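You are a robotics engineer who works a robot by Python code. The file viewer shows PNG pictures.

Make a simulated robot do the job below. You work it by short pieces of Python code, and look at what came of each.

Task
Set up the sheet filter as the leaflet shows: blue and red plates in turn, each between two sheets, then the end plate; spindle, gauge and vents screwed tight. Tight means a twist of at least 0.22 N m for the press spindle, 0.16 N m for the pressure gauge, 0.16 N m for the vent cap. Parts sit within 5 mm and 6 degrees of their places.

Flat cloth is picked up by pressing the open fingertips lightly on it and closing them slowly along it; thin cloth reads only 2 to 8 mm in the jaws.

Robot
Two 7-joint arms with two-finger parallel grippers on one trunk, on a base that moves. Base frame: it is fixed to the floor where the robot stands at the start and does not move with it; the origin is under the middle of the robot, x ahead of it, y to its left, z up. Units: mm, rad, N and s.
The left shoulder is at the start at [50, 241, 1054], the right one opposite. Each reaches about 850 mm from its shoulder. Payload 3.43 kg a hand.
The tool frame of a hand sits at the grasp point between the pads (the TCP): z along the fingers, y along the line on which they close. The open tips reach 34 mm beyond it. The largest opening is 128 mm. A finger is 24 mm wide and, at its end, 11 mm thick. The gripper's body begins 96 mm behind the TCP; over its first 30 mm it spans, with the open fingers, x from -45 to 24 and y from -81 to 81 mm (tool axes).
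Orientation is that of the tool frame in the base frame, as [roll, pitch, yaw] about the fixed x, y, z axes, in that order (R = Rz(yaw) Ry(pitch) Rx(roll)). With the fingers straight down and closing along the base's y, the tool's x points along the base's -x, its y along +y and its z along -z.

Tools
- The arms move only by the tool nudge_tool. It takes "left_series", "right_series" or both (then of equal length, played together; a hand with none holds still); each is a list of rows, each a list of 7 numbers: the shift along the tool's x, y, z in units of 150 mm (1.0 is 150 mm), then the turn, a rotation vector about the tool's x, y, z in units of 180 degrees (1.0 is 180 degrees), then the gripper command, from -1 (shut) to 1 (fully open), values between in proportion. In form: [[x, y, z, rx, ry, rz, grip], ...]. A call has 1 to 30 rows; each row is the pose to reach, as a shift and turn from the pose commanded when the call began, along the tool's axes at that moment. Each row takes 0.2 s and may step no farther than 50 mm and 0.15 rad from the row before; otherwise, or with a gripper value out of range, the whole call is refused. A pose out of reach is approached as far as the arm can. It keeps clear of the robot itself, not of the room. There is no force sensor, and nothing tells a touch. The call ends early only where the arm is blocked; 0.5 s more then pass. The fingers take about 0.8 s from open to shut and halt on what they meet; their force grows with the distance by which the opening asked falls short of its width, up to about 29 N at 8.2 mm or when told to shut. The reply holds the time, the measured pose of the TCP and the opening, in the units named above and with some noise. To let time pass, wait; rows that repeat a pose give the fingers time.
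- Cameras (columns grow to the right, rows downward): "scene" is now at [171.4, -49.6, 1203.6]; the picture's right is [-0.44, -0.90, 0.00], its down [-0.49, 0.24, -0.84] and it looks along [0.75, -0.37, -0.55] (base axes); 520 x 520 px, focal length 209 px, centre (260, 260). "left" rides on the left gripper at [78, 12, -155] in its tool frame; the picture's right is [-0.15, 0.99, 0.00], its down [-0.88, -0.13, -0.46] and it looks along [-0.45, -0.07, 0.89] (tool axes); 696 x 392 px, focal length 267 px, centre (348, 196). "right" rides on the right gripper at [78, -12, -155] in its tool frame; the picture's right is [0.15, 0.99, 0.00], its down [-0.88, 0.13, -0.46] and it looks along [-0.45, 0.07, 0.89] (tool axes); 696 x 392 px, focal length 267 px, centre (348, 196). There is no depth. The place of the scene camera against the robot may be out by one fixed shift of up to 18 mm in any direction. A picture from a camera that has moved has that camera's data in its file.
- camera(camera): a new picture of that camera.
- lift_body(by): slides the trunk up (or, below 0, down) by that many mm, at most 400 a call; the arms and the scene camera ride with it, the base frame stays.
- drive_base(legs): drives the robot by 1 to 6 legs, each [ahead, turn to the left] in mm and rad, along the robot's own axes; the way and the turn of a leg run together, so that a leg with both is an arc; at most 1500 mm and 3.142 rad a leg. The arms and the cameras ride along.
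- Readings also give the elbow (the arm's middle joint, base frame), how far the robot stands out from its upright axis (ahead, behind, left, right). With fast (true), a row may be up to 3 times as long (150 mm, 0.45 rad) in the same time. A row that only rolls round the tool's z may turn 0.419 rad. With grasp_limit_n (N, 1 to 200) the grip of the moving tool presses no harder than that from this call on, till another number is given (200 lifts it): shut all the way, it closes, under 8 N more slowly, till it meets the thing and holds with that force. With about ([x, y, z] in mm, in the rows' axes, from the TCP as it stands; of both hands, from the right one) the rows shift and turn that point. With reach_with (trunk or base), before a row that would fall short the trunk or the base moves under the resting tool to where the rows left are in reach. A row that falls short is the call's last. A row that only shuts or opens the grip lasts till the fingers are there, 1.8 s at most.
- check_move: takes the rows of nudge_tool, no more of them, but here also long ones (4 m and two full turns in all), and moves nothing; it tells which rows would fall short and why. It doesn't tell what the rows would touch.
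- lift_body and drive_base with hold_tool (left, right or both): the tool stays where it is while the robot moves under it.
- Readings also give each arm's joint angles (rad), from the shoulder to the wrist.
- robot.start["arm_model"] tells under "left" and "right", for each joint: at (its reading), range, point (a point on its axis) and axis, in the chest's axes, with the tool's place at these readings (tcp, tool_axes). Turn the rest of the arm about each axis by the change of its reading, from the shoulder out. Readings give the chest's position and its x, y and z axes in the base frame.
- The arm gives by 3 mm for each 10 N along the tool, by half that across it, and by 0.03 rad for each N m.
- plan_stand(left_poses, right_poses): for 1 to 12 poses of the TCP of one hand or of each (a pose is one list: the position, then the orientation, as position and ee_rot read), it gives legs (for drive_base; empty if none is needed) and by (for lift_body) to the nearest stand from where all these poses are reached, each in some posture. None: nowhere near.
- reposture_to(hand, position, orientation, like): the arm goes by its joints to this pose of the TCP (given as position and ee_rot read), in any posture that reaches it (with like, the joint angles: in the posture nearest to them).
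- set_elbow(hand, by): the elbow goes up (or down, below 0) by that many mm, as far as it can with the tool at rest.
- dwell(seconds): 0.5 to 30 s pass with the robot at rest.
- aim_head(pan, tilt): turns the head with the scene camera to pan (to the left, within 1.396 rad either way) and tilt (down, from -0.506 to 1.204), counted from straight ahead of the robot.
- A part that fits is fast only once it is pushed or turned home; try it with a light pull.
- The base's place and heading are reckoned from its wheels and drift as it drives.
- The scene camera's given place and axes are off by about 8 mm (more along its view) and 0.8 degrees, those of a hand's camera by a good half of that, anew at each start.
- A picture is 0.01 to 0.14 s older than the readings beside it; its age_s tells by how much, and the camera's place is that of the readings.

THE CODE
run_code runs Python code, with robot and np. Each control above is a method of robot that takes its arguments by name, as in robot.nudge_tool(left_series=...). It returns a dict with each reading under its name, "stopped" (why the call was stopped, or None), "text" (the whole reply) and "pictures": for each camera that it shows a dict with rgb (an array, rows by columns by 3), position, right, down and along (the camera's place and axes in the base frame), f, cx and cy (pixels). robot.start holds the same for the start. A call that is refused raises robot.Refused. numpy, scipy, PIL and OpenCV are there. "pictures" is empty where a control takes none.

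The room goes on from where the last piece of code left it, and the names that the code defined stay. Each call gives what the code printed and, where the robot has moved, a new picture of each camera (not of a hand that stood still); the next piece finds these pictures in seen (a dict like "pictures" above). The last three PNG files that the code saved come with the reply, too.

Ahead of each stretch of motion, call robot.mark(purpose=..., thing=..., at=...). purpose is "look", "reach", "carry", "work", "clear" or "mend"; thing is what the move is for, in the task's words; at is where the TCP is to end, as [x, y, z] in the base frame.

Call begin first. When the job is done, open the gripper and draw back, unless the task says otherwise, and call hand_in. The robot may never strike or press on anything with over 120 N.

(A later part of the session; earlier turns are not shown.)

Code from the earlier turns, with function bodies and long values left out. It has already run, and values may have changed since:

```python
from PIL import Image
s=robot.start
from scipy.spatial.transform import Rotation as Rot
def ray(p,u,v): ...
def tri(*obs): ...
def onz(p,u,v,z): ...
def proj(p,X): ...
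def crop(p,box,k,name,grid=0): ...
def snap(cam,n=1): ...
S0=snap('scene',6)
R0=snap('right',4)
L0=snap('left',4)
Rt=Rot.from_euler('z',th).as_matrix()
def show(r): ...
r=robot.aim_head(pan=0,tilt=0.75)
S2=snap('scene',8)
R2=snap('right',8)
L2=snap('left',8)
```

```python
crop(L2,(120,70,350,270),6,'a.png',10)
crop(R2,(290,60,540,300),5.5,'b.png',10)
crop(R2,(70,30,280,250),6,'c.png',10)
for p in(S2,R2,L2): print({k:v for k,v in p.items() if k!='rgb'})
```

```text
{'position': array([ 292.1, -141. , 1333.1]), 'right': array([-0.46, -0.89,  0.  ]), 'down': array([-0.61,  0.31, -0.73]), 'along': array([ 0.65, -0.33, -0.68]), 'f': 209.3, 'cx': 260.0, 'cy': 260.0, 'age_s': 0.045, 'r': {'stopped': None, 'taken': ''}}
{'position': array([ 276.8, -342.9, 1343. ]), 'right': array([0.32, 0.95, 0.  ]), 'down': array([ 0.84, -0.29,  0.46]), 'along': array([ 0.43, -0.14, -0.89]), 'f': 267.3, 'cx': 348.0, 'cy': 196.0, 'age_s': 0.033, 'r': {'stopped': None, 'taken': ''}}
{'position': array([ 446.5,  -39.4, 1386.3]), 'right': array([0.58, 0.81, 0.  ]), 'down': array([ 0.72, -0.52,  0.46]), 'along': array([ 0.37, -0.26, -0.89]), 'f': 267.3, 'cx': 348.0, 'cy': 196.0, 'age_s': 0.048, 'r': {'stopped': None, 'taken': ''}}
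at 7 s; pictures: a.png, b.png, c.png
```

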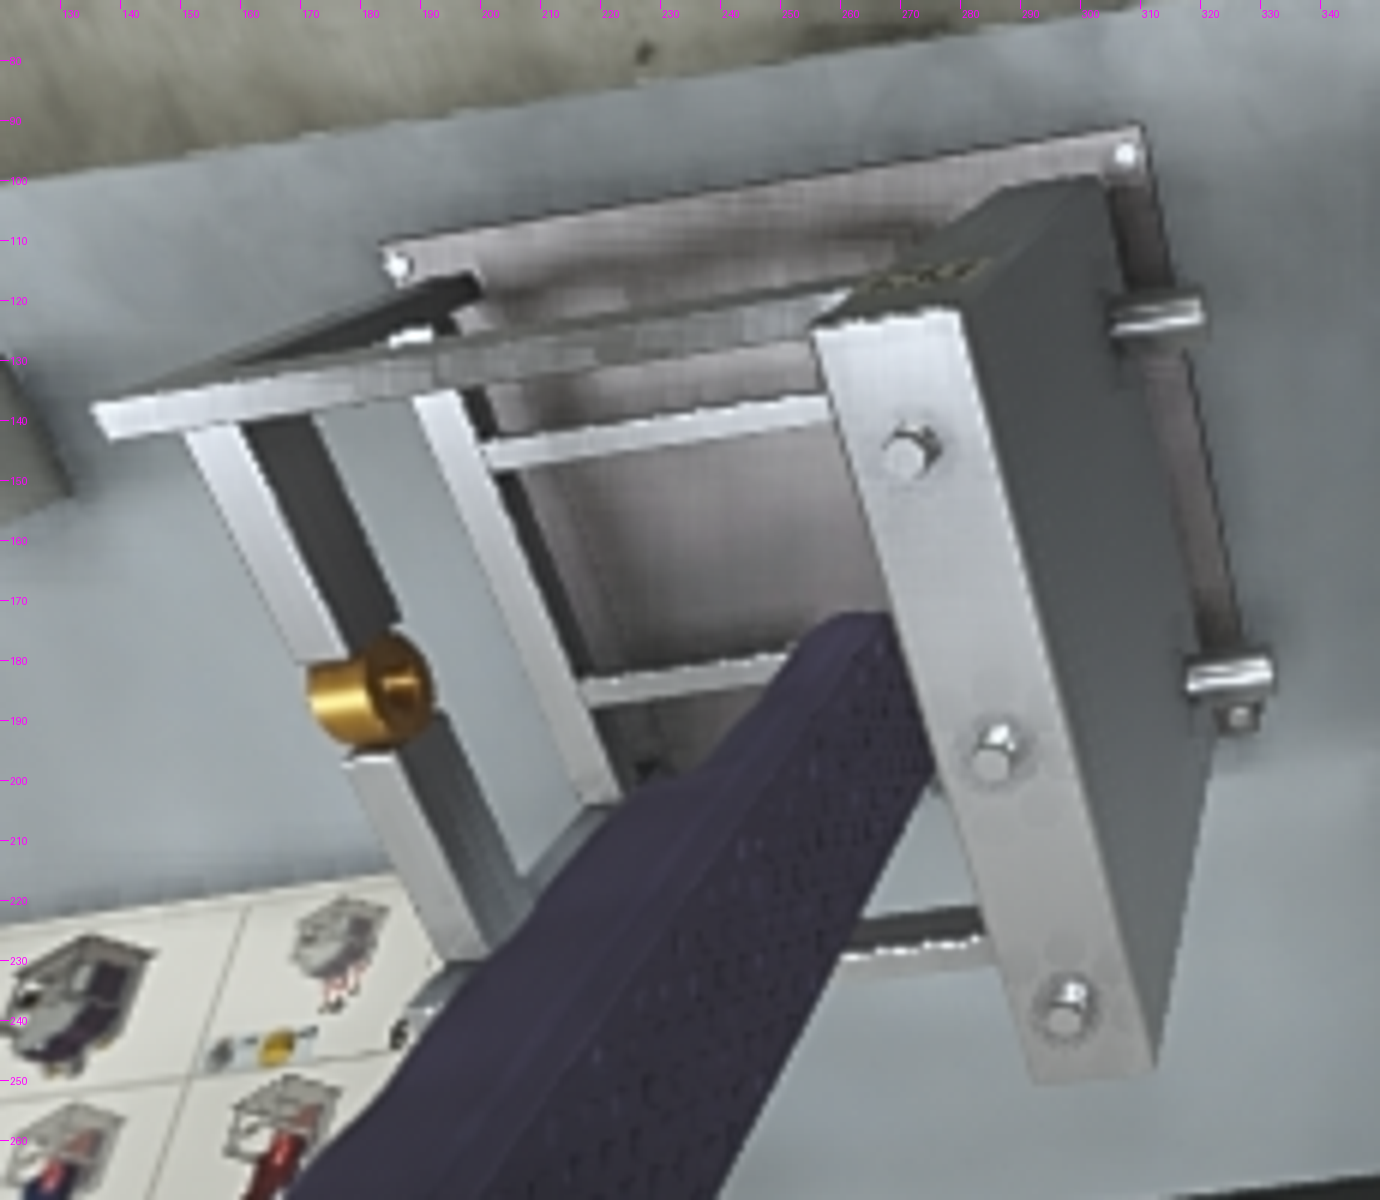

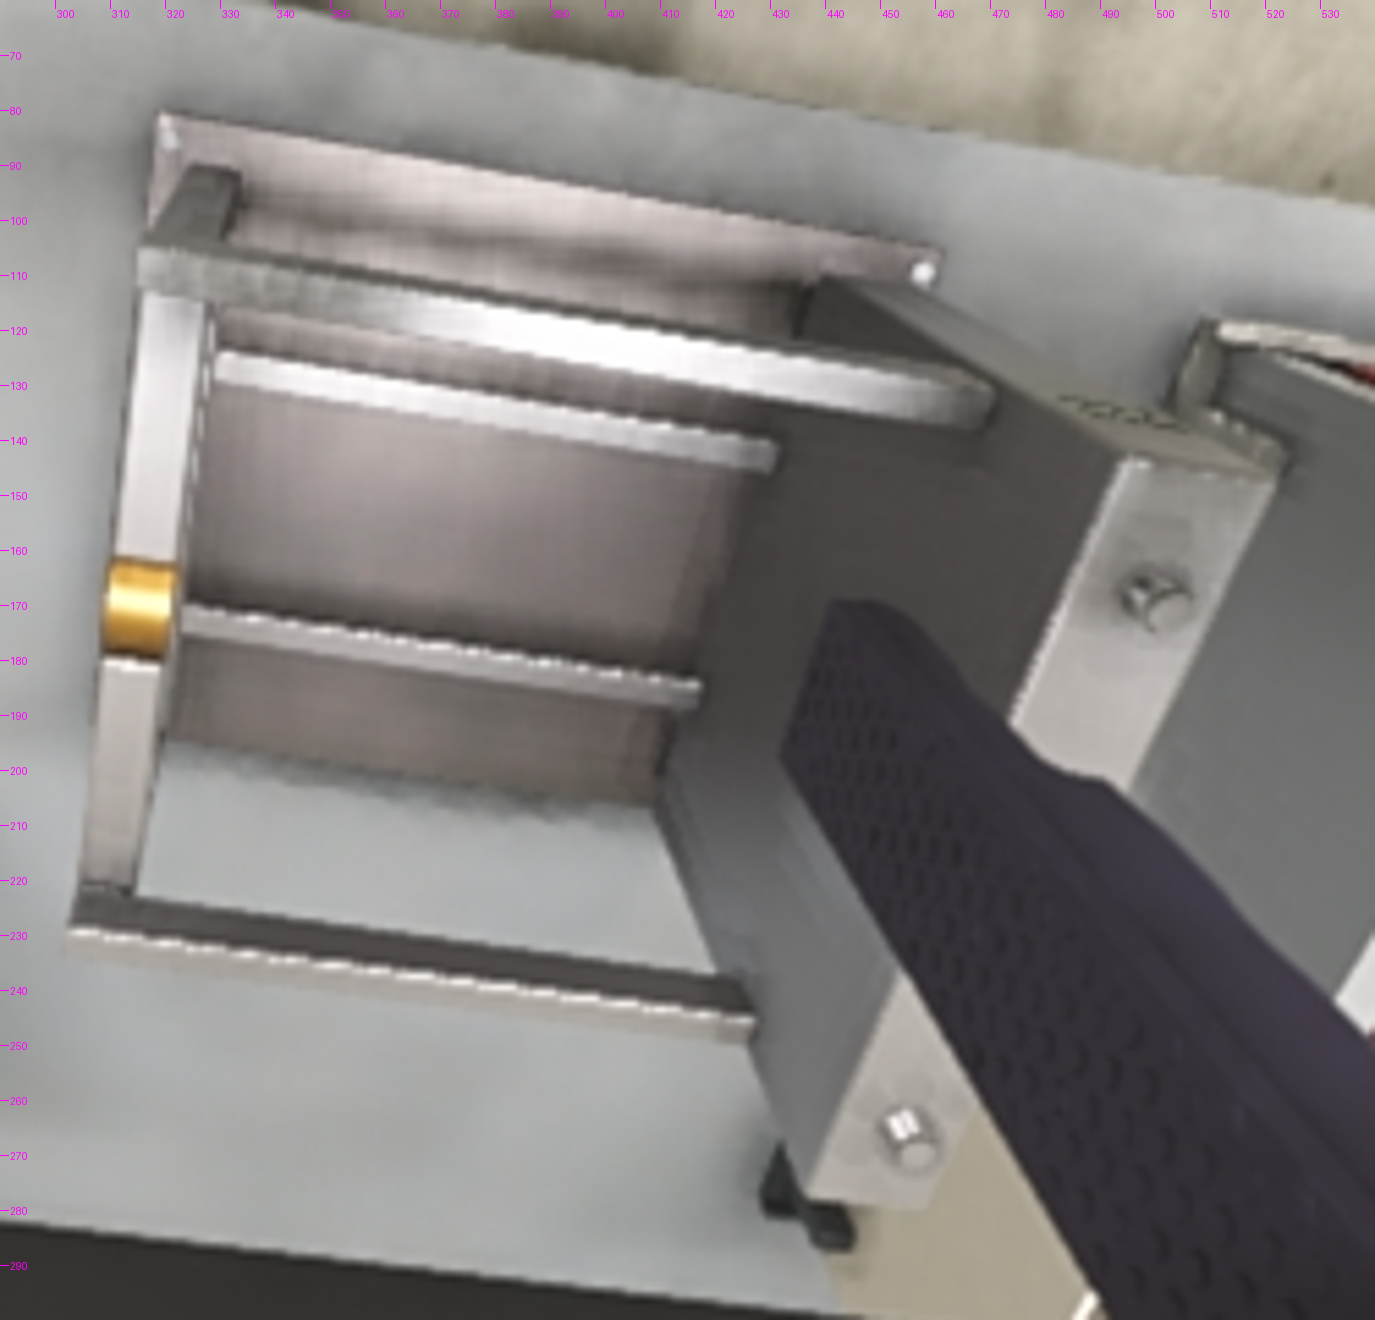

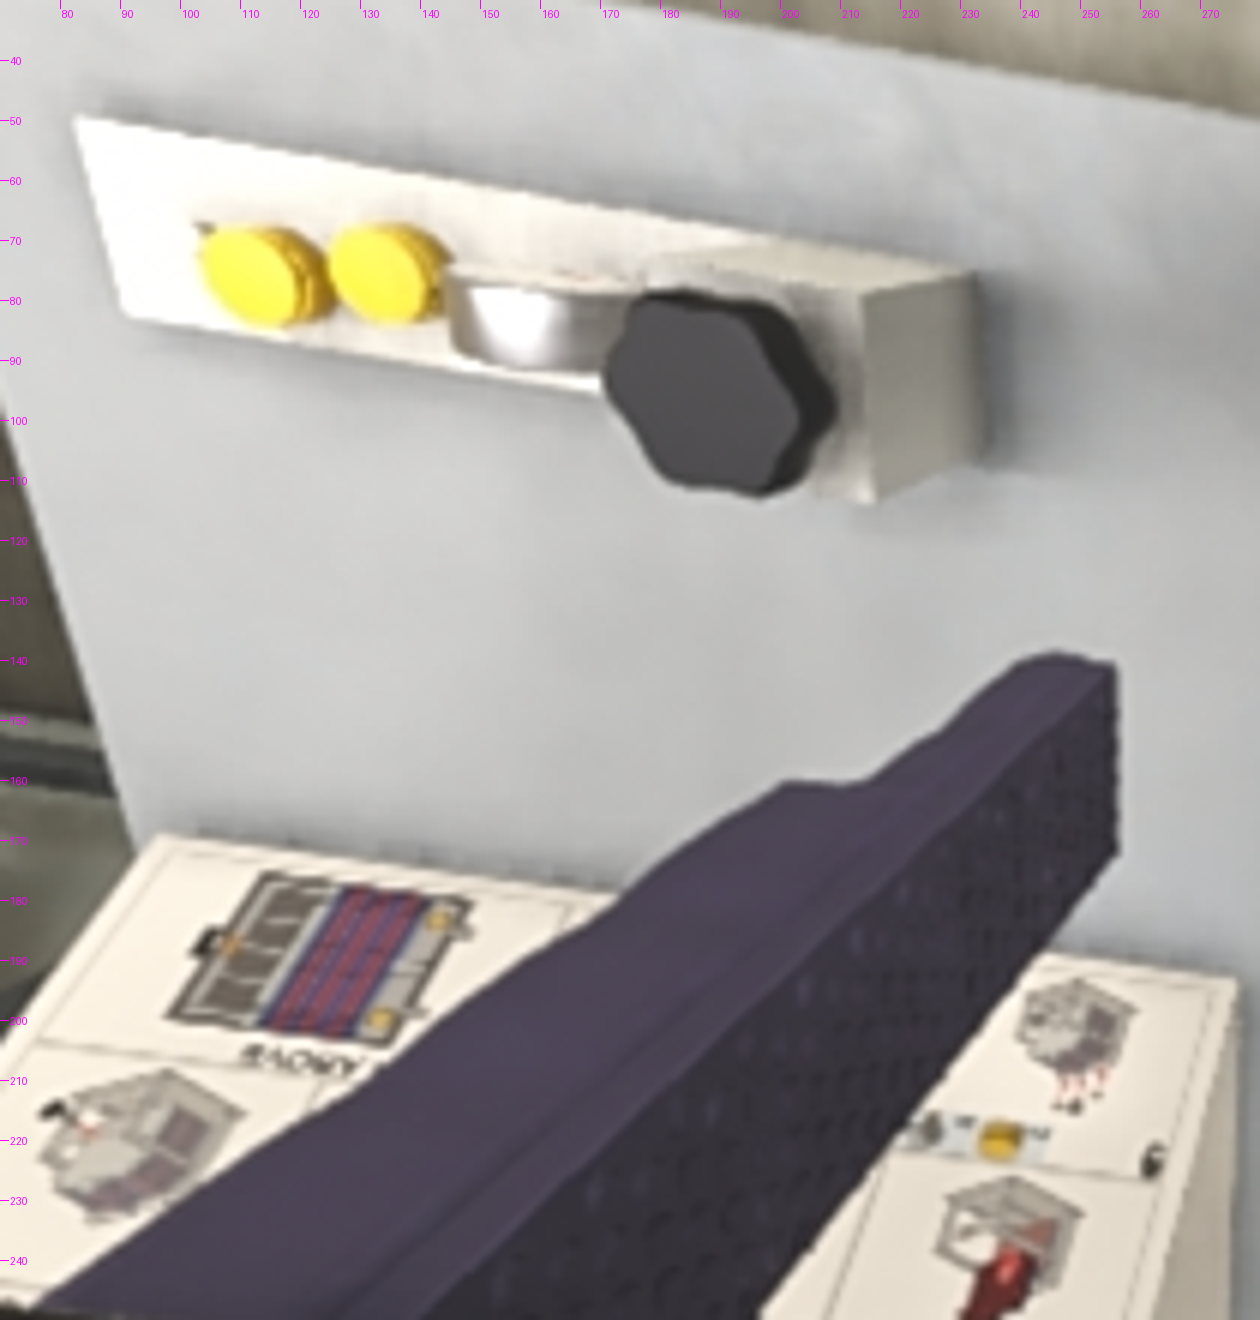

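```python
from scipy.optimize import least_squares
V={}  # views: name->(cam,pic)
for n,c,p in(('S2','scene',S2),('R2','right',R2),('L2','left',L2)): V[n]=(c,p)
O={
'boltFL':dict(S2=(228.4,401.8),L2=(307.7,95.8),R2=(457.8,109.5)),
'boltFR':dict(S2=(354.2,402.9),L2=(186.3,114.2),R2=(320.9,85.5)),
'hFL':dict(S2=(218,352.9),L2=(280,121.7),R2=(522.2,147.3)),
'hFR':dict(S2=(242.7,352.9),L2=(255.3,124.7),R2=(493.6,143.1)),
'hBL':dict(S2=(232.7,252.4),L2=(313,248),R2=(457.6,280)),
'hBR':dict(S2=(249.3,252.4),L2=(292.2,250.5),R2=(436.4,277.6)),
's1':dict(S2=(231.2,329.6),L2=(270.8,146.2),R2=(502.7,170.9)),
's2':dict(S2=(236.2,288),L2=(285.3,197)),
's3':dict(S2=(239.8,257.4),L2=(297.5,239.7),R2=(456.7,269.5)),
'railF_R_f':dict(S2=(380.7,368.9),L2=(135,137.5),R2=(315.3,104.5)),
'railF_R_b':dict(S2=(378,362.7),L2=(138,143.5)),
'railF_L_b':dict(S2=(246.2,361.8),R2=(469.1,138.5)),
'railF_L_f':dict(S2=(246,368.2),R2=(471.3,131.8)),
'railB_L_f':dict(S2=(250.3,276.2),R2=(427.3,245.5)),
'barB_R_f':dict(S2=(329.3,327.6),L2=(216.3,183.7),R2=(323.3,170.4)),
'barB_L_f':dict(S2=(250.9,327.3),R2=(417.3,184)),
'barF_R_f':dict(L2=(199.7,144.2),R2=(329.6,124)),
'eFL':dict(S2=(143.6,315),L2=(389.6,153.3)),'eFR':dict(S2=(152,315),L2=(378.9,154)),
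'eBL':dict(S2=(152.6,296.6),L2=(390.9,176.7)),'eBR':dict(S2=(160,296.6),L2=(380.2,177.8)),
'ebodyFR':dict(S2=(140,365),L2=(372.7,101.6)),'ebodyBR':dict(S2=(175.6,278),L2=(381.3,208.9)),
'eearFR':dict(S2=(141.6,386.8),L2=(369.6,84)),
'b4FL':dict(S2=(55.2,314.6),L2=(493.6,138.4)),'b4FR':dict(S2=(63.4,315),L2=(483.8,139.6)),
'sh1F':dict(S2=(192,260),L2=(374,238.9)),'sh2F':dict(S2=(177.6,259.6),L2=(392.9,236)),'sh5F':dict(S2=(134.4,258.8),L2=(449.1,229.6)),
'blockFLtop':dict(S2=(449,386.3),R2=(213.5,79.2)),'blockBLtop':dict(S2=(433.8,357.3),R2=(215.7,113.8)),'blockFLbot':dict(S2=(426.5,398.4),R2=(232.3,75.3)),
'leafBL':dict(S2=(352,307),R2=(276.3,193.3),L2=(186,216)),'leafBR':dict(S2=(481.6,306.7),R2=(96.3,168.8)),
}
CAMS=['scene','right','left']
def camR(p): 
    M=np.array([p['right'],p['down'],p['along']],float).T
    U,_,Vt=np.linalg.svd(M);return U@Vt
def corr(p,e):
    R=camR(p);q=dict(p);q['position']=np.array(p['position'])+R@e[:3]
    R2_=R@Rot.from_rotvec(e[3:6]).as_matrix();q['right'],q['down'],q['along']=R2_.T;return q
E={c:np.zeros(6) for c in CAMS}
def C(n): return corr(V[n][1],E[V[n][0]])
def BA(extra=None,verbose=True):
    global P
    names=[k for k in O if len(O[k])>1]
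    X0=[tri(*[(C(v),*uv) for v,uv in O[k].items()])[0] for k in names]
    x0=np.r_[np.concatenate([E[c] for c in CAMS]),np.ravel(X0)]
    sg={'scene':np.r_[12,12,14,[.012]*3],'right':np.r_[3,3,3,[.006]*3],'left':np.r_[3,3,3,[.006]*3]}
    def f(x):
        e={c:x[6*i:6*i+6] for i,c in enumerate(CAMS)};X=x[18:].reshape(-1,3)
        cs={v:corr(V[v][1],e[V[v][0]]) for v in V}
        res=[e[c]/sg[c] for c in CAMS]
        for k,Xk in zip(names,X):
            for v,uv in O[k].items(): res.append((proj(cs[v],Xk)-uv)/0.5)
        if extra: res.append(extra(e,dict(zip(names,X))))
        return np.concatenate(res)
    so=least_squares(f,x0,loss='soft_l1',x_scale='jac')
    for i,c in enumerate(CAMS): E[c]=so.x[6*i:6*i+6]
    P=dict(zip(names,so.x[18:].reshape(-1,3)))
    for c in CAMS: print(c,E[c][:3],np.degrees(E[c][3:]))
    if verbose:
      for k in names: print(k.ljust(11),toW(P[k]),[round(float(np.linalg.norm(proj(C(v),P[k])-uv)),1) for v,uv in O[k].items()])
TH=-0.48;Rw=Rot.from_euler('z',TH).as_matrix()
toW=lambda X:Rw.T@np.array(X,float)
frW=lambda X:Rw@np.array(X,float)
BA()
print('sheet1 back',toW(onz(C('S2'),206.6,219,P['sh1F'][2])))
```

```text
scene [ 9.69 -0.57 13.84] [-0.01  0.49 -0.14]
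right [ 0.56 -0.61  4.92] [-0.2   0.   -0.49]
left [ -0.3    0.53 -12.56] [ 0.25 -0.19  0.27]
boltFL      [465.17  69.66 748.47] [0.1, 0.4, 0.3]
boltFR      [ 464.31 -223.61  747.17] [0.3, 0.2, 0.1]
hFL         [ 471.1    62.3  1002.42] [0.3, 1.0, 0.3]
hFR         [ 471.71   24.61 1000.79] [0.1, 0.1, 0.1]
hBL         [706.39  61.95 999.75] [0.4, 0.6, 0.3]
hBR         [ 704.73   23.19 1001.99] [0.1, 0.6, 0.4]
s1          [ 502.42   43.31 1014.8 ] [0.5, 0.4, 0.3]
s2          [ 587.14   43.21 1015.29] [0.1, 0.1]
s3          [ 673.07   42.69 1014.1 ] [0.3, 0.2, 0.1]
railF_R_f   [ 472.22 -213.19  936.59] [0.2, 0.1, 0.1]
railF_R_b   [ 483.07 -213.5   936.05] [0.1, 0.1]
railF_L_b   [483.09  22.26 937.83] [0.3, 0.2]
railF_L_f   [472.88  22.2  936.84] [0.4, 0.3]
railB_L_f   [692.67  22.31 932.47] [0.1, 0.1]
barB_R_f    [ 632.22 -195.09  788.41] [0.6, 0.4, 0.1]
barB_L_f    [634.68  21.86 781.51] [0.6, 0.4]
barF_R_f    [ 529.14 -194.2   790.7 ] [0.0, 0.0]
eFL         [552.94 218.96 974.72] [0.1, 0.1]
eFR         [550.64 201.15 978.13] [0.3, 0.3]
eBL         [594.88 217.73 975.39] [0.4, 0.3]
eBR         [591.24 199.24 981.24] [0.1, 0.1]
ebodyFR     [472.23 201.78 948.85] [0.1, 0.1]
ebodyBR     [667.25 197.44 953.5 ] [0.2, 0.2]
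eearFR      [448.47 201.77 915.84] [0.2, 0.2]
b4FL        [552.17 384.83 975.72] [0.1, 0.1]
b4FR        [552.18 370.07 974.6 ] [0.0, 0.0]
sh1F        [738.98 176.79 946.71] [0.7, 0.5]
sh2F        [738.94 215.52 945.81] [0.1, 0.1]
sh5F        [738.24 328.2  948.12] [0.1, 0.1]
blockFLtop  [ 476.51 -403.79  828.67] [0.0, 0.0]
blockBLtop  [ 532.79 -398.89  839.71] [0.3, 0.3]
blockFLbot  [ 475.69 -405.47  738.65] [0.2, 0.2]
leafBL      [ 696.34 -291.01  806.67] [5.8, 0.1, 1.6]
leafBR      [ 725.03 -715.76  760.16] [0.0, 0.0]
sheet1 back [935.94 176.11 946.71]
at 7 s; pictures: none, as the robot has not moved
```

```python
del O['leafBL']['L2']
def two(p,b1,b2,k,name):
    crop(p,b1,k,'t1.png',10);crop(p,b2,k,'t2.png',10)
    a=Image.open('t1.png');b=Image.open('t2.png');im=Image.new('RGB',(a.width+b.width,max(a.height,b.height)));im.paste(a,(0,0));im.paste(b,(a.width,0));im.save(name)
two(L0,(220,150,290,230),(420,130,490,210),10,'a.png')
two(R0,(200,120,270,200),(420,150,490,230),10,'b.png')
```

```text
at 7 s; pictures: t1.png, t2.png, b.png
```

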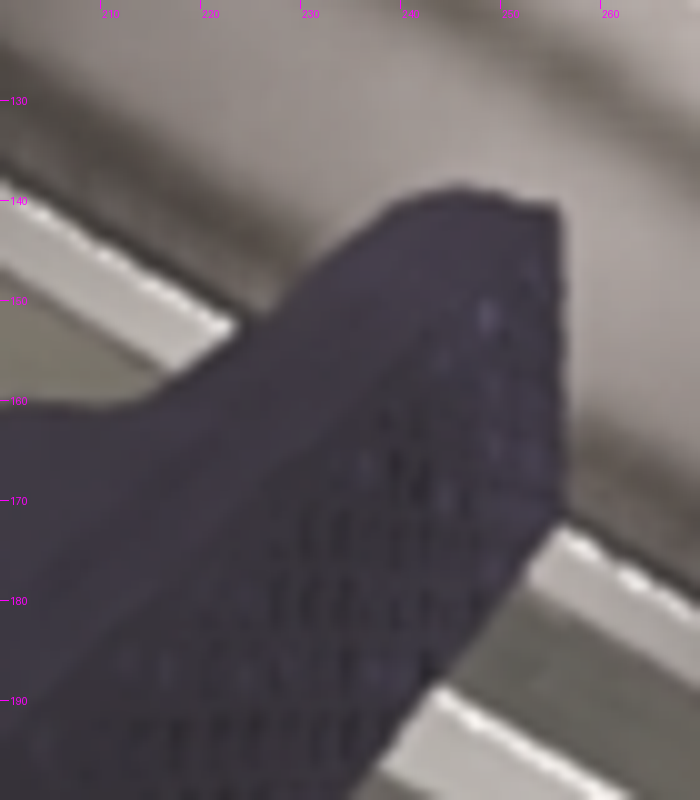

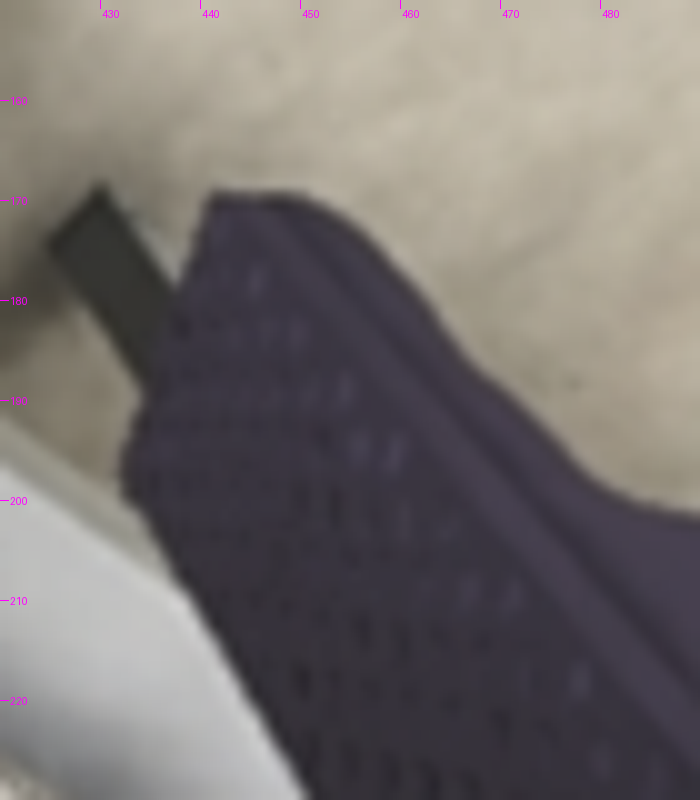

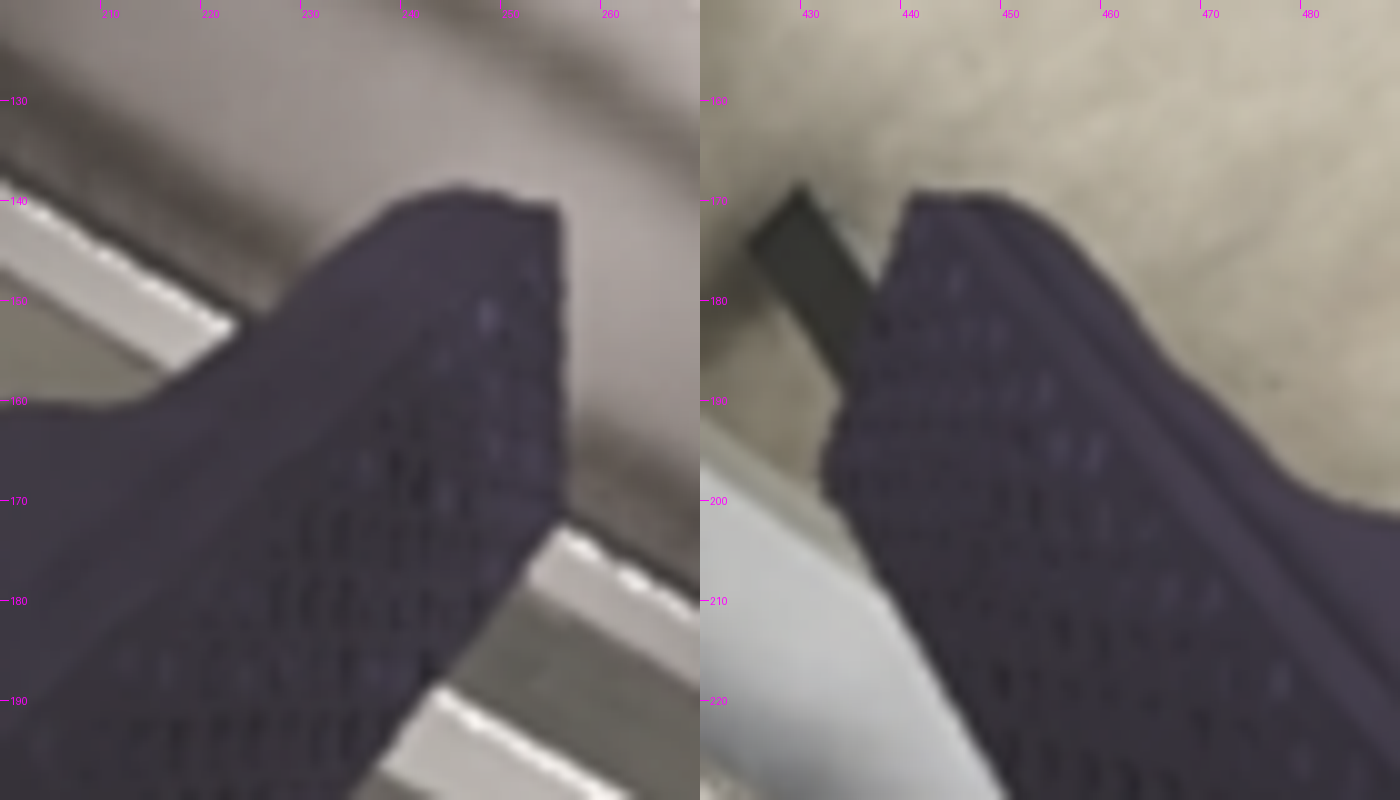

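View /workdir/runs/start0/a.png

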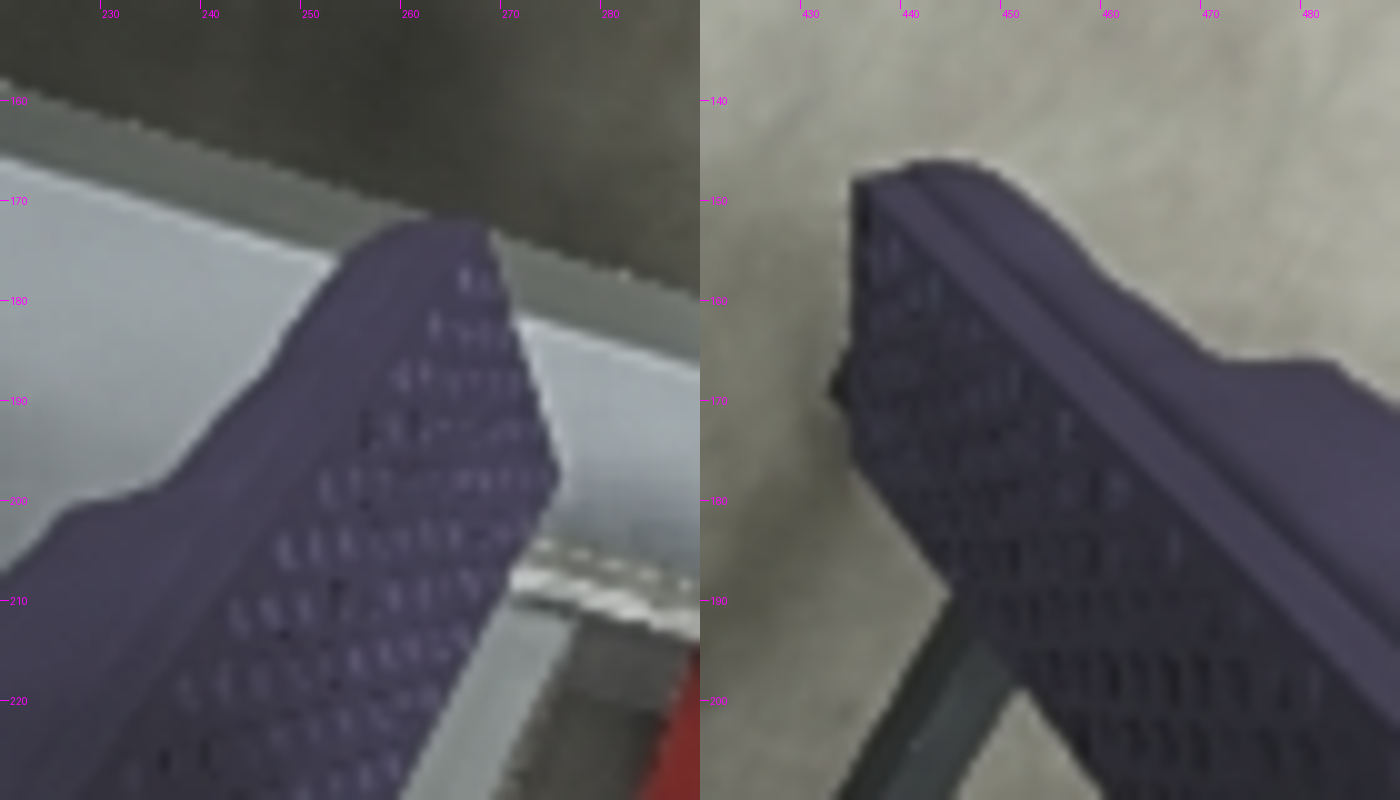

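```python
def two(p,b1,b2,k,name,p2=None):
    import io
    ims=[]
    for pp,b in((p,b1),(p2 or p,b2)):
        f=io.BytesIO(); f.name='x.png'; crop(pp,b,k,f,10); f.seek(0); ims.append(Image.open(f))
    a,b=ims;im=Image.new('RGB',(a.width+b.width,max(a.height,b.height)));im.paste(a,(0,0));im.paste(b,(a.width,0));im.save(name)
def RPY(e): return Rot.from_euler('xyz',e).as_matrix()
NOM={}
for h,p in(('left',L0),('right',R0)):
    R=RPY(s[h+'_ee_rot']);t=np.array(s[h+'_position'])
    NOM[h]=dict(position=R.T@(p['position']-t),right=R.T@p['right'],down=R.T@p['down'],along=R.T@p['along'],f=p['f'],cx=p['cx'],cy=p['cy'])
    print(NOM[h])
FT={'right':[((12,-64,34),(255.8,140.3)),((-12,-64,34),(256.6,171.8)),((12,64,34),(441.2,169)),((-12,64,34),(431.7,198))],
    'left':[((12,-64,34),(268.5,171.5)),((-12,-64,34),(276.2,197.7)),((12,64,34),(435.2,147.7)),((-12,64,34),(435,176))]}
for h in FT:
    for X,uv in FT[h]: print(h,X,uv,proj(NOM[h],X),proj(corr(NOM[h],E[h]),X))
def extra(e,X):
    return np.concatenate([(proj(corr(NOM[h],e[h]),Xf)-uv)/0.7 for h in FT for Xf,uv in FT[h]])
BA(extra)
for h in FT:
    for X,uv in FT[h]: print(h,X,uv,proj(corr(NOM[h],E[h]),X))
```

```text
{'position': array([  77.15,   12.31, -156.2 ]), 'right': array([-0.15,  0.99, -0.  ]), 'down': array([-0.88, -0.13, -0.45]), 'along': array([-0.45, -0.06,  0.89]), 'f': 267.3, 'cx': 348.0, 'cy': 196.0}
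{'position': array([  77.1 ,  -12.51, -153.67]), 'right': array([ 0.15,  0.99, -0.  ]), 'down': array([-0.88,  0.13, -0.45]), 'along': array([-0.45,  0.07,  0.89]), 'f': 267.3, 'cx': 348.0, 'cy': 196.0}
right (12, -64, 34) (255.8, 140.3) [263.92 147.84] [261.29 145.76]
right (-12, -64, 34) (256.6, 171.8) [263.71 178.13] [261.   176.85]
right (12, 64, 34) (441.2, 169) [435.36 172.27] [437.02 172.36]
right (-12, 64, 34) (431.7, 198) [426.45 200.08] [427.55 200.74]
left (12, -64, 34) (268.5, 171.5) [260.72 171.01] [267.06 173.4 ]
left (-12, -64, 34) (276.2, 197.7) [269.45 198.64] [275.12 199.39]
left (12, 64, 34) (435.2, 147.7) [430.26 147.18] [426.39 150.23]
left (-12, 64, 34) (435, 176) [430.46 177.15] [426.98 178.36]
scene [13.13 -0.45 23.55] [-0.    0.27 -0.2 ]
right [ 0.52  1.1  14.44] [-0.29  0.07 -0.62]
left [-3.77  0.67 -3.47] [ 0.05 -0.24  0.11]
boltFL      [469.94  66.24 752.13] [0.2, 0.5, 0.2]
boltFR      [ 469.72 -221.27  752.47] [0.2, 0.0, 0.2]
hFL         [ 475.65   59.05 1001.1 ] [0.3, 0.8, 0.3]
hFR         [476.24  21.97 999.62] [0.1, 0.2, 0.1]
hBL         [706.78  59.33 998.86] [0.4, 0.4, 0.3]
hBR         [ 705.14   21.21 1001.19] [0.2, 0.4, 0.3]
s1          [ 506.37   40.47 1013.35] [0.4, 0.2, 0.3]
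s2          [ 589.72   40.55 1013.89] [0.0, 0.0]
s3          [ 674.08   40.3  1012.95] [0.3, 0.0, 0.1]
railF_R_f   [ 477.15 -211.1   937.98] [0.0, 0.0, 0.0]
railF_R_b   [ 487.46 -210.7   938.31] [0.2, 0.2]
railF_L_b   [487.54  19.72 937.88] [0.3, 0.3]
railF_L_f   [477.51  19.61 936.92] [0.4, 0.4]
railB_L_f   [693.51  20.5  932.55] [0.1, 0.1]
barB_R_f    [ 634.09 -193.04  792.95] [0.3, 0.2, 0.1]
barB_L_f    [637.    20.17 783.55] [0.5, 0.4]
barF_R_f    [ 533.17 -192.41  795.48] [0.0, 0.0]
eFL         [555.59 213.42 974.08] [0.2, 0.1]
eFR         [553.41 195.91 977.33] [0.3, 0.3]
eBL         [596.86 212.33 974.73] [0.4, 0.4]
eBR         [593.34 194.13 980.46] [0.1, 0.1]
ebodyFR     [476.3  196.29 948.57] [0.1, 0.1]
ebodyBR     [668.03 192.5  953.5 ] [0.3, 0.2]
eearFR      [452.96 196.17 916.22] [0.1, 0.2]
b4FL        [553.95 375.89 975.97] [0.0, 0.0]
b4FR        [554.05 361.49 974.77] [0.0, 0.0]
sh1F        [738.44 172.33 947.31] [0.9, 0.5]
sh2F        [738.48 210.46 946.1 ] [0.2, 0.2]
sh5F        [737.12 321.05 948.73] [0.2, 0.1]
blockFLtop  [ 482.39 -398.36  830.38] [0.0, 0.0]
blockBLtop  [ 537.69 -393.55  841.01] [0.3, 0.3]
blockFLbot  [ 481.74 -400.16  741.58] [0.2, 0.2]
leafBL      [ 731.2  -300.19  748.91] [0.1, 0.1]
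leafBR      [ 729.83 -708.19  758.91] [0.0, 0.0]
right (12, -64, 34) (255.8, 140.3) [256.46 139.87]
right (-12, -64, 34) (256.6, 171.8) [256.37 172.85]
right (12, 64, 34) (441.2, 169) [441.34 168.51]
right (-12, 64, 34) (431.7, 198) [431.08 198.43]
left (12, -64, 34) (268.5, 171.5) [268.2  170.98]
left (-12, -64, 34) (276.2, 197.7) [276.5  198.14]
left (12, 64, 34) (435.2, 147.7) [435.01 147.11]
left (-12, 64, 34) (435, 176) [435.09 176.62]
at 7 s; pictures: none, as the robot has not moved
```

```python
from scipy.spatial.transform import Slerp
def Rax(z,x):
    z=np.array(z,float);z/=np.linalg.norm(z);x=np.array(x,float);x-=z*(x@z);x/=np.linalg.norm(x);return np.c_[x,np.cross(z,x),z]
def rot(ax,deg): return Rot.from_euler(ax,deg,degrees=True).as_matrix()
RD=Rax((0,0,-1),(-1,0,0))
def Rtilt(phi,yaw=0): return rot('z',yaw)@rot('y',-phi)@RD
def meas(r,h): return toW(r[h+'_position']),Rw.T@RPY(r[h+'_ee_rot'])
LAST=dict(r)
CMD={h:list(meas(r,h))+[128.] for h in('left','right')}
LOG=[]
def ang(A,B): return Rot.from_matrix(A.T@B).magnitude()
def wp(p=None,R=None,g=None,v=230,rad=40,w=0.68): return dict(p=p,R=R,g=g,v=v,rad=rad,w=w)
def plan(start,wps,acc=500,nrows=None):
    Ps=[np.array(start[0],float)];Rs=[start[1]];G=[start[2]]
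    for w in wps:
        Ps.append(Ps[-1] if w['p'] is None else np.array(w['p'],float));Rs.append(Rs[-1] if w['R'] is None else w['R']);G.append(G[-1] if w['g'] is None else w['g'])
    n=len(wps);L=[max(np.linalg.norm(Ps[i+1]-Ps[i]),ang(Rs[i],Rs[i+1])*wps[i]['v']/wps[i]['w'],1e-3) for i in range(n)]
    cs=np.r_[0,np.cumsum(L)]
    rv=[Rot.from_matrix(Rs[i].T@Rs[i+1]).as_rotvec() for i in range(n)]
    def lin(s_):
        i=min(max(np.searchsorted(cs,s_,'right')-1,0),n-1);t=(s_-cs[i])/L[i]
        return Ps[i]+t*(Ps[i+1]-Ps[i]),Rs[i]@Rot.from_rotvec(t*rv[i]).as_matrix(),G[i]+t*(G[i+1]-G[i]),i
    def mix(a,b,t): return a[0]+t*(b[0]-a[0]),a[1]@Rot.from_rotvec(t*Rot.from_matrix(a[1].T@b[1]).as_rotvec()).as_matrix(),a[2]+t*(b[2]-a[2])
    rads=[min(wps[i]['rad'],L[i]*(0.5 if i>0 else 0.95),L[i+1]*(0.5 if i<n-2 else 0.95)) for i in range(n-1)]
    def at(s_):
        for i,rd in enumerate(rads):
            c=cs[i+1]
            if rd>0 and abs(s_-c)<rd:
                t=(s_-c+rd)/(2*rd);a,m,b=lin(c-rd),(Ps[i+1],Rs[i+1],G[i+1]),lin(c+rd)
                return mix(mix(a,m,t),mix(m,b,t),t)
        return lin(s_)[:3]
    ss=np.linspace(0,cs[-1],400);ds=ss[1]-ss[0]
    v=np.array([wps[min(np.searchsorted(cs,x,'right')-1,n-1)]['v'] for x in ss],float);v[0]=min(v[0],40);v[-1]=min(v[-1],20)
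    for i in range(1,400): v[i]=min(v[i],np.sqrt(v[i-1]**2+2*acc*ds))
    for i in range(398,-1,-1): v[i]=min(v[i],np.sqrt(v[i+1]**2+2*acc*ds))
    T=np.r_[0,np.cumsum(ds*2/(v[1:]+v[:-1]))]
    N=max(int(np.ceil(T[-1]/0.2-1e-6)),1,nrows or 0)
    return [at(np.interp(T[-1]*(k+1)/N,T,ss)) for k in range(N)]
def rows(start,tr):
    p0,R0=start[0],start[1]
    return [[float(x) for x in np.r_[R0.T@(p-p0)/150,Rot.from_matrix(R0.T@R).as_rotvec()/np.pi,np.clip(g/64-1,-1,1)]] for p,R,g in tr]
def report(r,hs):
    for h in hs:
        p,R=meas(r,h);c=CMD[h]
        print(f"{h} t={r['time']} W={p} dp={p-c[0]} dR(mrad,W)={1000*Rot.from_matrix(R@c[1].T).as_rotvec()} open={r[h+'_opening']} q={r[h+'_joint angles']} chest={r['chest position'][2]}")
def play(left=None,right=None,quiet=False,**kw):
    global LAST
    tr={h:list(t) for h,t in(('left',left),('right',right)) if t is not None}
    N=max(len(t) for t in tr.values())
    for t in tr.values(): t+=[t[-1]]*(N-len(t))
    k=0;nc=int(np.ceil(N/30));step=int(np.ceil(N/nc))
    while k<N:
        part={h:t[k:k+step] for h,t in tr.items()}
        r=robot.nudge_tool(**{h+'_series':rows(CMD[h],t) for h,t in part.items()},**kw)
        LAST=dict(r)
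        for h,t in part.items(): CMD[h]=[np.array(t[-1][0]),t[-1][1],t[-1][2]];LOG.append((h,list(CMD[h]),meas(r,h),r['stopped']))
        k+=step
        if r['stopped']:
            print('STOPPED',r['stopped']);print(r['text']);report(r,tr);raise RuntimeError('stopped')
    if not quiet: report(r,tr)
    return r
def go(h,*wps,**kw): return play(**{h:plan(CMD[h],wps)},**kw)
def chk(h,*poses):
    r=robot.check_move(**{h+'_series':rows(CMD[h],[(np.array(p,float),R,64) for p,R in poses])});print(r['text'])
def mark(purpose,thing,p): robot.mark(purpose=purpose,thing=thing,at=[float(round(x,1)) for x in frW(p)])
print(CMD)
RS=Rtilt(30);RP=Rtilt(0,-90)
print(RS,RP)
chk('left',((815,172,1030),RS),((815,172,955),RS),((815,172,1240),RS),((570,0,1240),RS),((570,0,1000),RS),((570,-130,1240),RS),((570,-130,1000),RS))
chk('left',((815,430,1030),RS),((815,430,955),RS),((815,430,1240),RS))
chk('left',((575,370,1030),RP),((575,370,985),RP),((575,370,1265),RP),((590,0,1265),RP),((590,0,1020),RP),((590,-155,1230),RP),((590,-155,1020),RP))
chk('left',((575,500,1030),RP),((575,500,985),RP),((575,500,1265),RP))
chk('right',((639,-468,1041),Rtilt(50)),((591,-299,1066),Rtilt(55,90)))
```

```text
{'left': [array([ 490.92,  159.3 , 1232.  ]), array([[-1.  , -0.01, -0.  ],
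       [-0.01,  1.  ,  0.  ],
       [ 0.  ,  0.  , -1.  ]]), 128.0], 'right': [array([ 479.77, -165.34, 1188.3 ]), array([[-1.  , -0.01,  0.  ],
       [-0.01,  1.  ,  0.  ],
       [-0.  ,  0.  , -1.  ]]), 128.0]}
[[-0.87  0.    0.5 ]
 [ 0.    1.    0.  ]
 [-0.5   0.   -0.87]] [[-0.  1.  0.]
 [ 1.  0.  0.]
 [ 0.  0. -1.]]
left hand would fall short: row 6, 7 (row 6: the arm would meet the other arm; short by 178.0 mm and 0.0 rad; no clear posture reaches the last pose from here; it does with the base 100.0 mm ahead and 0.0 to the left; it does with the tool turned by [-0.122, -0.227, 0.0] rad about the base axes; with reach_with the robot looks for a place from which the rows are in reach)
every row is in reach
left hand would fall short: row 6, 7 (row 6: the arm would meet the robot's body; short by 88.0 mm and 0.0 rad; no clear posture reaches the last pose from here; it does with the tool turned by [-0.244, -0.087, 0.0] rad about the base axes; with reach_with the robot looks for a place from which the rows are in reach)
every row is in reach
right hand would fall short: row 2 (row 2: joint 7 at its end (1 is at the shoulder); short by 154.0 mm and 1.414 rad; another posture of the arm reaches the last pose; with reach_with the robot looks for a place from which the rows are in reach)
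at 7 s; pictures: scene
```

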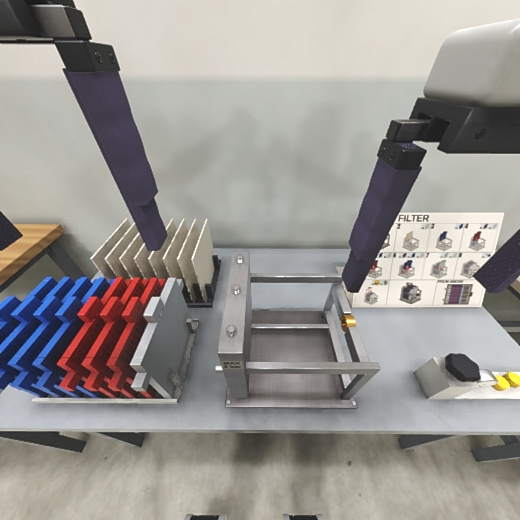

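```python
def chk2(L,Rr,d=(0,0,0),short=True):
    n=max(len(L),len(Rr));L=list(L)+[L[-1]]*(n-len(L));Rr=list(Rr)+[Rr[-1]]*(n-len(Rr));d=np.array(d,float)
    r=robot.check_move(left_series=rows(CMD['left'],[(np.array(p,float)-d,R,64) for p,R in L]),right_series=rows(CMD['right'],[(np.array(p,float)-d,R,64) for p,R in Rr]))
    print('  ',r['text'][:260].replace('\n',' | '))
ROBS=Rax((0,.985,-.17),(0,0,1))
Rr=[((600,-468,1060),Rtilt(50)),((591,-360,1016),ROBS)]
A=[((815,172,1030),RS),((815,172,955),RS),((815,172,1240),RS),((570,0,1240),RS),((570,-130,1240),RS),((570,-130,1000),RS)]
B=[((815,435,1030),RS),((815,435,955),RS),((815,435,1240),RS)]
Cc=[((575,370,1030),RP),((575,370,985),RP),((575,370,1265),RP),((590,0,1265),RP),((590,-160,1265),RP),((590,-160,1020),RP)]
D=[((575,500,1030),RP),((575,500,985),RP),((575,500,1265),RP)]
for d in((0,0,25),(60,0,25),(100,0,25),(60,-60,25),(60,-110,25),(90,-90,25)):
    print(d)
    for L in(A,B,Cc,D): chk2(L,Rr,d)
```

```text
(0, 0, 25)
   every row is in reach
   every row is in reach
   left hand would fall short: row 5, 6 (row 5: the arm would meet the robot's body; short by 85.0 mm and 0.0 rad; no clear posture reaches the last pose from here; it does with the tool turned by [-0.244, -0.087, 0.0] rad about the base axes; with reach_with the
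   every row is in reach
(60, 0, 25)
   every row is in reach
   every row is in reach
   left hand would fall short: row 5, 6 (row 5: the arm would meet the robot's body; short by 53.0 mm and 0.0 rad; no clear posture reaches the last pose from here; it does with the tool turned by [-0.087, 0.244, 0.0] rad about the base axes; with reach_with the 
   every row is in reach
(100, 0, 25)
   left hand would fall short: row 4, 5, 6 (row 4: the arm would meet the robot's body; short by 53.0 mm and 0.0 rad; another posture of the arm reaches the last pose; with reach_with the robot looks for a place from which the rows are in reach)
   every row is in reach
   left hand would fall short: row 5, 6 (row 5: the arm would meet the robot's body; short by 39.0 mm and 0.0 rad; no clear posture reaches the last pose from here; it does with the tool turned by [-0.087, 0.244, 0.0] rad about the base axes; with reach_with the 
   left hand would fall short: row 3 (row 3: joint 6 at its end (1 is at the shoulder); short by 135.0 mm and 0.0 rad; another posture of the arm reaches the last pose; with reach_with the robot looks for a place from which the rows are in reach)
(60, -60, 25)
   left hand would fall short: row 5, 6 (row 5: the arm would meet the robot's body; short by 126.0 mm and 0.0 rad; another posture of the arm reaches the last pose; with reach_with the robot looks for a place from which the rows are in reach) | right hand would fa
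   right hand would fall short: row 1 (row 1: joint 4 at its end (1 is at the shoulder); short by 86.0 mm and 0.262 rad; another posture of the arm reaches the last pose; with reach_with the robot looks for a place from which the rows are in reach)
   right hand would fall short: row 1 (row 1: joint 4 at its end (1 is at the shoulder); short by 88.0 mm and 0.279 rad; another posture of the arm reaches the last pose; with reach_with the robot looks for a place from which the rows are in reach)
   right hand would fall short: row 1 (row 1: joint 4 at its end (1 is at the shoulder); short by 88.0 mm and 0.279 rad; another posture of the arm reaches the last pose; with reach_with the robot looks for a place from which the rows are in reach)
(60, -110, 25)
   left hand would fall short: row 5, 6 (row 5: the arm would meet the robot's body; short by 75.0 mm and 0.0 rad; another posture of the arm reaches the last pose; with reach_with the robot looks for a place from which the rows are in reach) | right hand would fal
   right hand would fall short: row 1, 2 (row 1: joint 4 at its end (1 is at the shoulder); short by 102.0 mm and 0.349 rad; another posture of the arm reaches the last pose; with reach_with the robot looks for a place from which the rows are in reach)
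   right hand would fall short: row 1, 2 (row 1: joint 4 at its end (1 is at the shoulder); short by 102.0 mm and 0.349 rad; another posture of the arm reaches the last pose; with reach_with the robot looks for a place from which the rows are in reach)
   right hand would fall short: row 1, 2 (row 1: joint 4 at its end (1 is at the shoulder); short by 102.0 mm and 0.349 rad; another posture of the arm reaches the last pose; with reach_with the robot looks for a place from which the rows are in reach)
(90, -90, 25)
   left hand would fall short: row 5, 6 (row 5: the arm would meet the robot's body; short by 122.0 mm and 0.0 rad; another posture of the arm reaches the last pose; with reach_with the robot looks for a place from which the rows are in reach) | right hand would fa
   right hand would fall short: row 1, 2 (row 1: joint 4 at its end (1 is at the shoulder); short by 122.0 mm and 0.401 rad; another posture of the arm reaches the last pose; with reach_with the robot looks for a place from which the rows are in reach)
   left hand would fall short: row 3 (row 3: joint 1, 6 at its end (1 is at the shoulder); short by 42.0 mm and 0.0 rad; the last pose is in reach with the trunk moved by -200.0 mm; with reach_with the robot looks for a place from which the rows are in reach) | rig
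   left hand would fall short: row 3 (row 3: joint 6 at its end (1 is at the shoulder); short by 137.0 mm and 0.0 rad; another posture of the arm reaches the last pose; with reach_with the robot looks for a place from which the rows are in reach) | right hand would
at 7 s; pictures: scene
```

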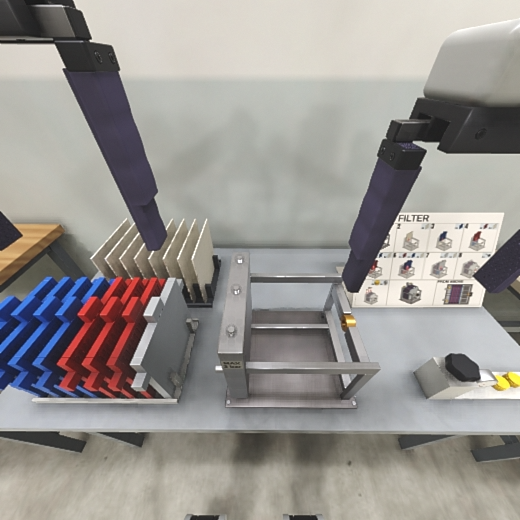

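```python
AM=s['arm_model']
def fk(h,q):
    m=AM[h];R=np.eye(3);t=np.zeros(3);pts=[];axs=[]
    for i in range(7):
        ax=R@np.array(m['axis'][i]);pt=R@np.array(m['point'][i])+t;pts.append(pt);axs.append(ax)
        Ri=Rot.from_rotvec(ax/np.linalg.norm(ax)*(q[i]-m['at'][i])).as_matrix();R=Ri@R;t=Ri@(t-pt)+pt
    return R@np.array(m['tcp'])+t,R@np.array(m['tool_axes']).T,pts,axs
def chestW(r=None):
    r=r or LAST;return toW(r['chest position']),Rw.T@np.array(r['chest axes']).T
print(chestW())
def ik(h,p,R,q0,ch=None,wq=0.02,marg=0.03):
    c,Rc=ch or chestW();pt=Rc.T@(np.array(p,float)-c);Rt_=Rc.T@R;rg=np.array(AM[h]['range'])
    def f(q):
        pp,RR,_,_=fk(h,q);return np.r_[(pp-pt)/10,Rot.from_matrix(RR@Rt_.T).as_rotvec()*30,wq*(q-q0)]
    so=least_squares(f,np.clip(q0,rg[:,0]+marg+1e-4,rg[:,1]-marg-1e-4),bounds=(rg[:,0]+marg,rg[:,1]-marg))
    return so.x,np.linalg.norm(so.fun[:6])*10,fk(h,so.x)[2]
q=np.array(LAST['left_joint angles'])
print(fk('left',q)[0], chestW()[1].T@(CMD['left'][0]-chestW()[0]))
for p,R in Cc+D+A+B:
    q,e,pts=ik('left',p,R,q);print(p,q,round(e,1),'elbow',pts[3],'wrist',pts[5])
def ok(L,Rr,d=(0,0,0)):
    n=max(len(L),len(Rr));L=list(L)+[L[-1]]*(n-len(L));Rr=list(Rr)+[Rr[-1]]*(n-len(Rr));d=np.array(d,float)
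    r=robot.check_move(left_series=rows(CMD['left'],[(np.array(p,float)-d,R,64) for p,R in L]),right_series=rows(CMD['right'],[(np.array(p,float)-d,R,64) for p,R in Rr]))
    return r['text'][:110]
for z in(1265,1230,1200,1170):
    for b in(-80,-120,-160):
        print(z,b,ok(Cc[:4]+[((590,b,z),RP)],Rr,(0,0,25)))
```

```text
(array([ 149.42,    9.24, 1201.9 ]), array([[ 1.  , -0.01,  0.  ],
       [ 0.01,  1.  ,  0.  ],
       [ 0.  ,  0.  ,  1.  ]]))
[341.3  149.36  29.84] [342.51 147.72  30.1 ]
(575, 370, 1030) [ 1.72  1.2  -1.54  1.84  1.67 -1.71 -0.92] 0.0 elbow [180.45 522.43  19.7 ] wrist [428.1  357.81  64.1 ]
(575, 370, 985) [ 1.64  1.21 -1.59  1.86  1.61 -1.61 -0.92] 0.0 elbow [177.89 524.18   8.12] wrist [428.1  357.81  19.1 ]
(575, 370, 1265) [ 2.54  0.87 -2.05  1.38  2.1  -1.98 -1.1 ] 0.0 elbow [178.51 466.27 171.25] wrist [428.1  357.81 299.1 ]
(590, 0, 1265) [ 2.38 -0.   -1.87  1.01  2.4  -1.79 -0.6 ] 0.0 elbow [267.87 220.96 220.5 ] wrist [440.57 -12.28 299.1 ]
(590, -160, 1265) [ 2.24 -0.37 -1.57  0.62  2.15 -1.84 -0.49] 40.9 elbow [271.37 110.05 174.05] wrist [ 414.11 -129.66  286.13]
(590, -160, 1020) [ 1.71 -0.37 -1.57  0.89  1.7  -1.61 -0.31] 2.3 elbow [328.9  110.05  38.87] wrist [ 438.41 -169.56   54.01]
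(575, 500, 1030) [ 1.74  1.35 -1.58  1.59  1.61 -1.73 -1.34] 0.0 elbow [136.81 539.08  15.04] wrist [428.99 487.81  64.1 ]
(575, 500, 985) [ 1.67  1.36 -1.62  1.61  1.59 -1.61 -1.33] 0.0 elbow [133.2  540.41   6.9 ] wrist [428.99 487.81  19.1 ]
(575, 500, 1265) [ 2.66  0.91 -2.36  1.09  2.03 -1.98 -1.55] 0.0 elbow [156.55 476.63 172.39] wrist [428.99 487.81 299.1 ]
(815, 172, 1030) [ 2.08  0.31 -2.36  1.32  1.8  -0.81  0.91] 0.0 elbow [317.93 322.64 134.46] wrist [548.69 159.07  32.5 ]
(815, 172, 955) [ 1.96  0.28 -2.43  1.32  1.69 -0.68  1.03] 0.0 elbow [334.54 313.01 101.87] wrist [548.69 159.07 -42.5 ]
(815, 172, 1240) [ 2.27  0.25 -2.13  0.95  2.03 -1.27  0.57] 0.0 elbow [290.24 302.41 187.18] wrist [548.69 159.07 242.5 ]
(570, 0, 1240) [ 2.7   0.14 -1.98  1.71  2.16 -1.24  1.34] 0.0 elbow [188.36 264.74 277.13] wrist [302.52 -11.25 242.49]
(570, -130, 1240) [ 2.62 -0.26 -1.91  1.25  2.23 -1.33  1.34] 0.0 elbow [201.1  141.93 252.61] wrist [ 301.63 -141.25  242.49]
(570, -130, 1000) [ 2.22 -0.37 -2.06  1.58  1.7  -1.04  1.88] 0.0 elbow [280.87 112.18 162.94] wrist [ 301.63 -141.25    2.49]
(815, 435, 1030) [ 1.95  0.85 -2.15  1.15  1.79 -0.91  0.25] 0.0 elbow [255.16 463.43  70.88] wrist [550.48 422.06  32.5 ]
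(815, 435, 955) [ 1.82  0.84 -2.18  1.15  1.76 -0.75  0.28] 0.0 elbow [264.72 461.69  42.18] wrist [550.48 422.06 -42.5 ]
(815, 435, 1240) [ 2.19  0.64 -2.03  0.72  1.94 -1.36  0.02] 0.0 elbow [267.1  411.62 142.55] wrist [550.48 422.06 242.5 ]
1265 -80 left hand would fall short: row 5 (row 5: the arm would meet the robot's body; short by 5.0 mm and 0.0 rad; an
1265 -120 left hand would fall short: row 5 (row 5: the arm would meet the robot's body; short by 45.0 mm and 0.0 rad; n
1265 -160 left hand would fall short: row 5 (row 5: the arm would meet the robot's body; short by 85.0 mm and 0.0 rad; n
1230 -80 every row is in reach
1230 -120 left hand would fall short: row 5 (row 5: the arm would meet the robot's body; short by 30.0 mm and 0.0 rad; n
1230 -160 left hand would fall short: row 5 (row 5: the arm would meet the robot's body; short by 78.0 mm and 0.0 rad; n
1200 -80 every row is in reach
1200 -120 left hand would fall short: row 5 (row 5: the arm would meet the robot's body; short by 21.0 mm and 0.0 rad; n
1200 -160 left hand would fall short: row 5 (row 5: the arm would meet the robot's body; short by 74.0 mm and 0.0 rad; n
1170 -80 every row is in reach
1170 -120 left hand would fall short: row 5 (row 5: the arm would meet the robot's body; short by 20.0 mm and 0.0 rad; a
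1170 -160 left hand would fall short: row 5 (row 5: the arm would meet the robot's body; short by 69.0 mm and 0.0 rad; n
at 7 s; pictures: scene
```

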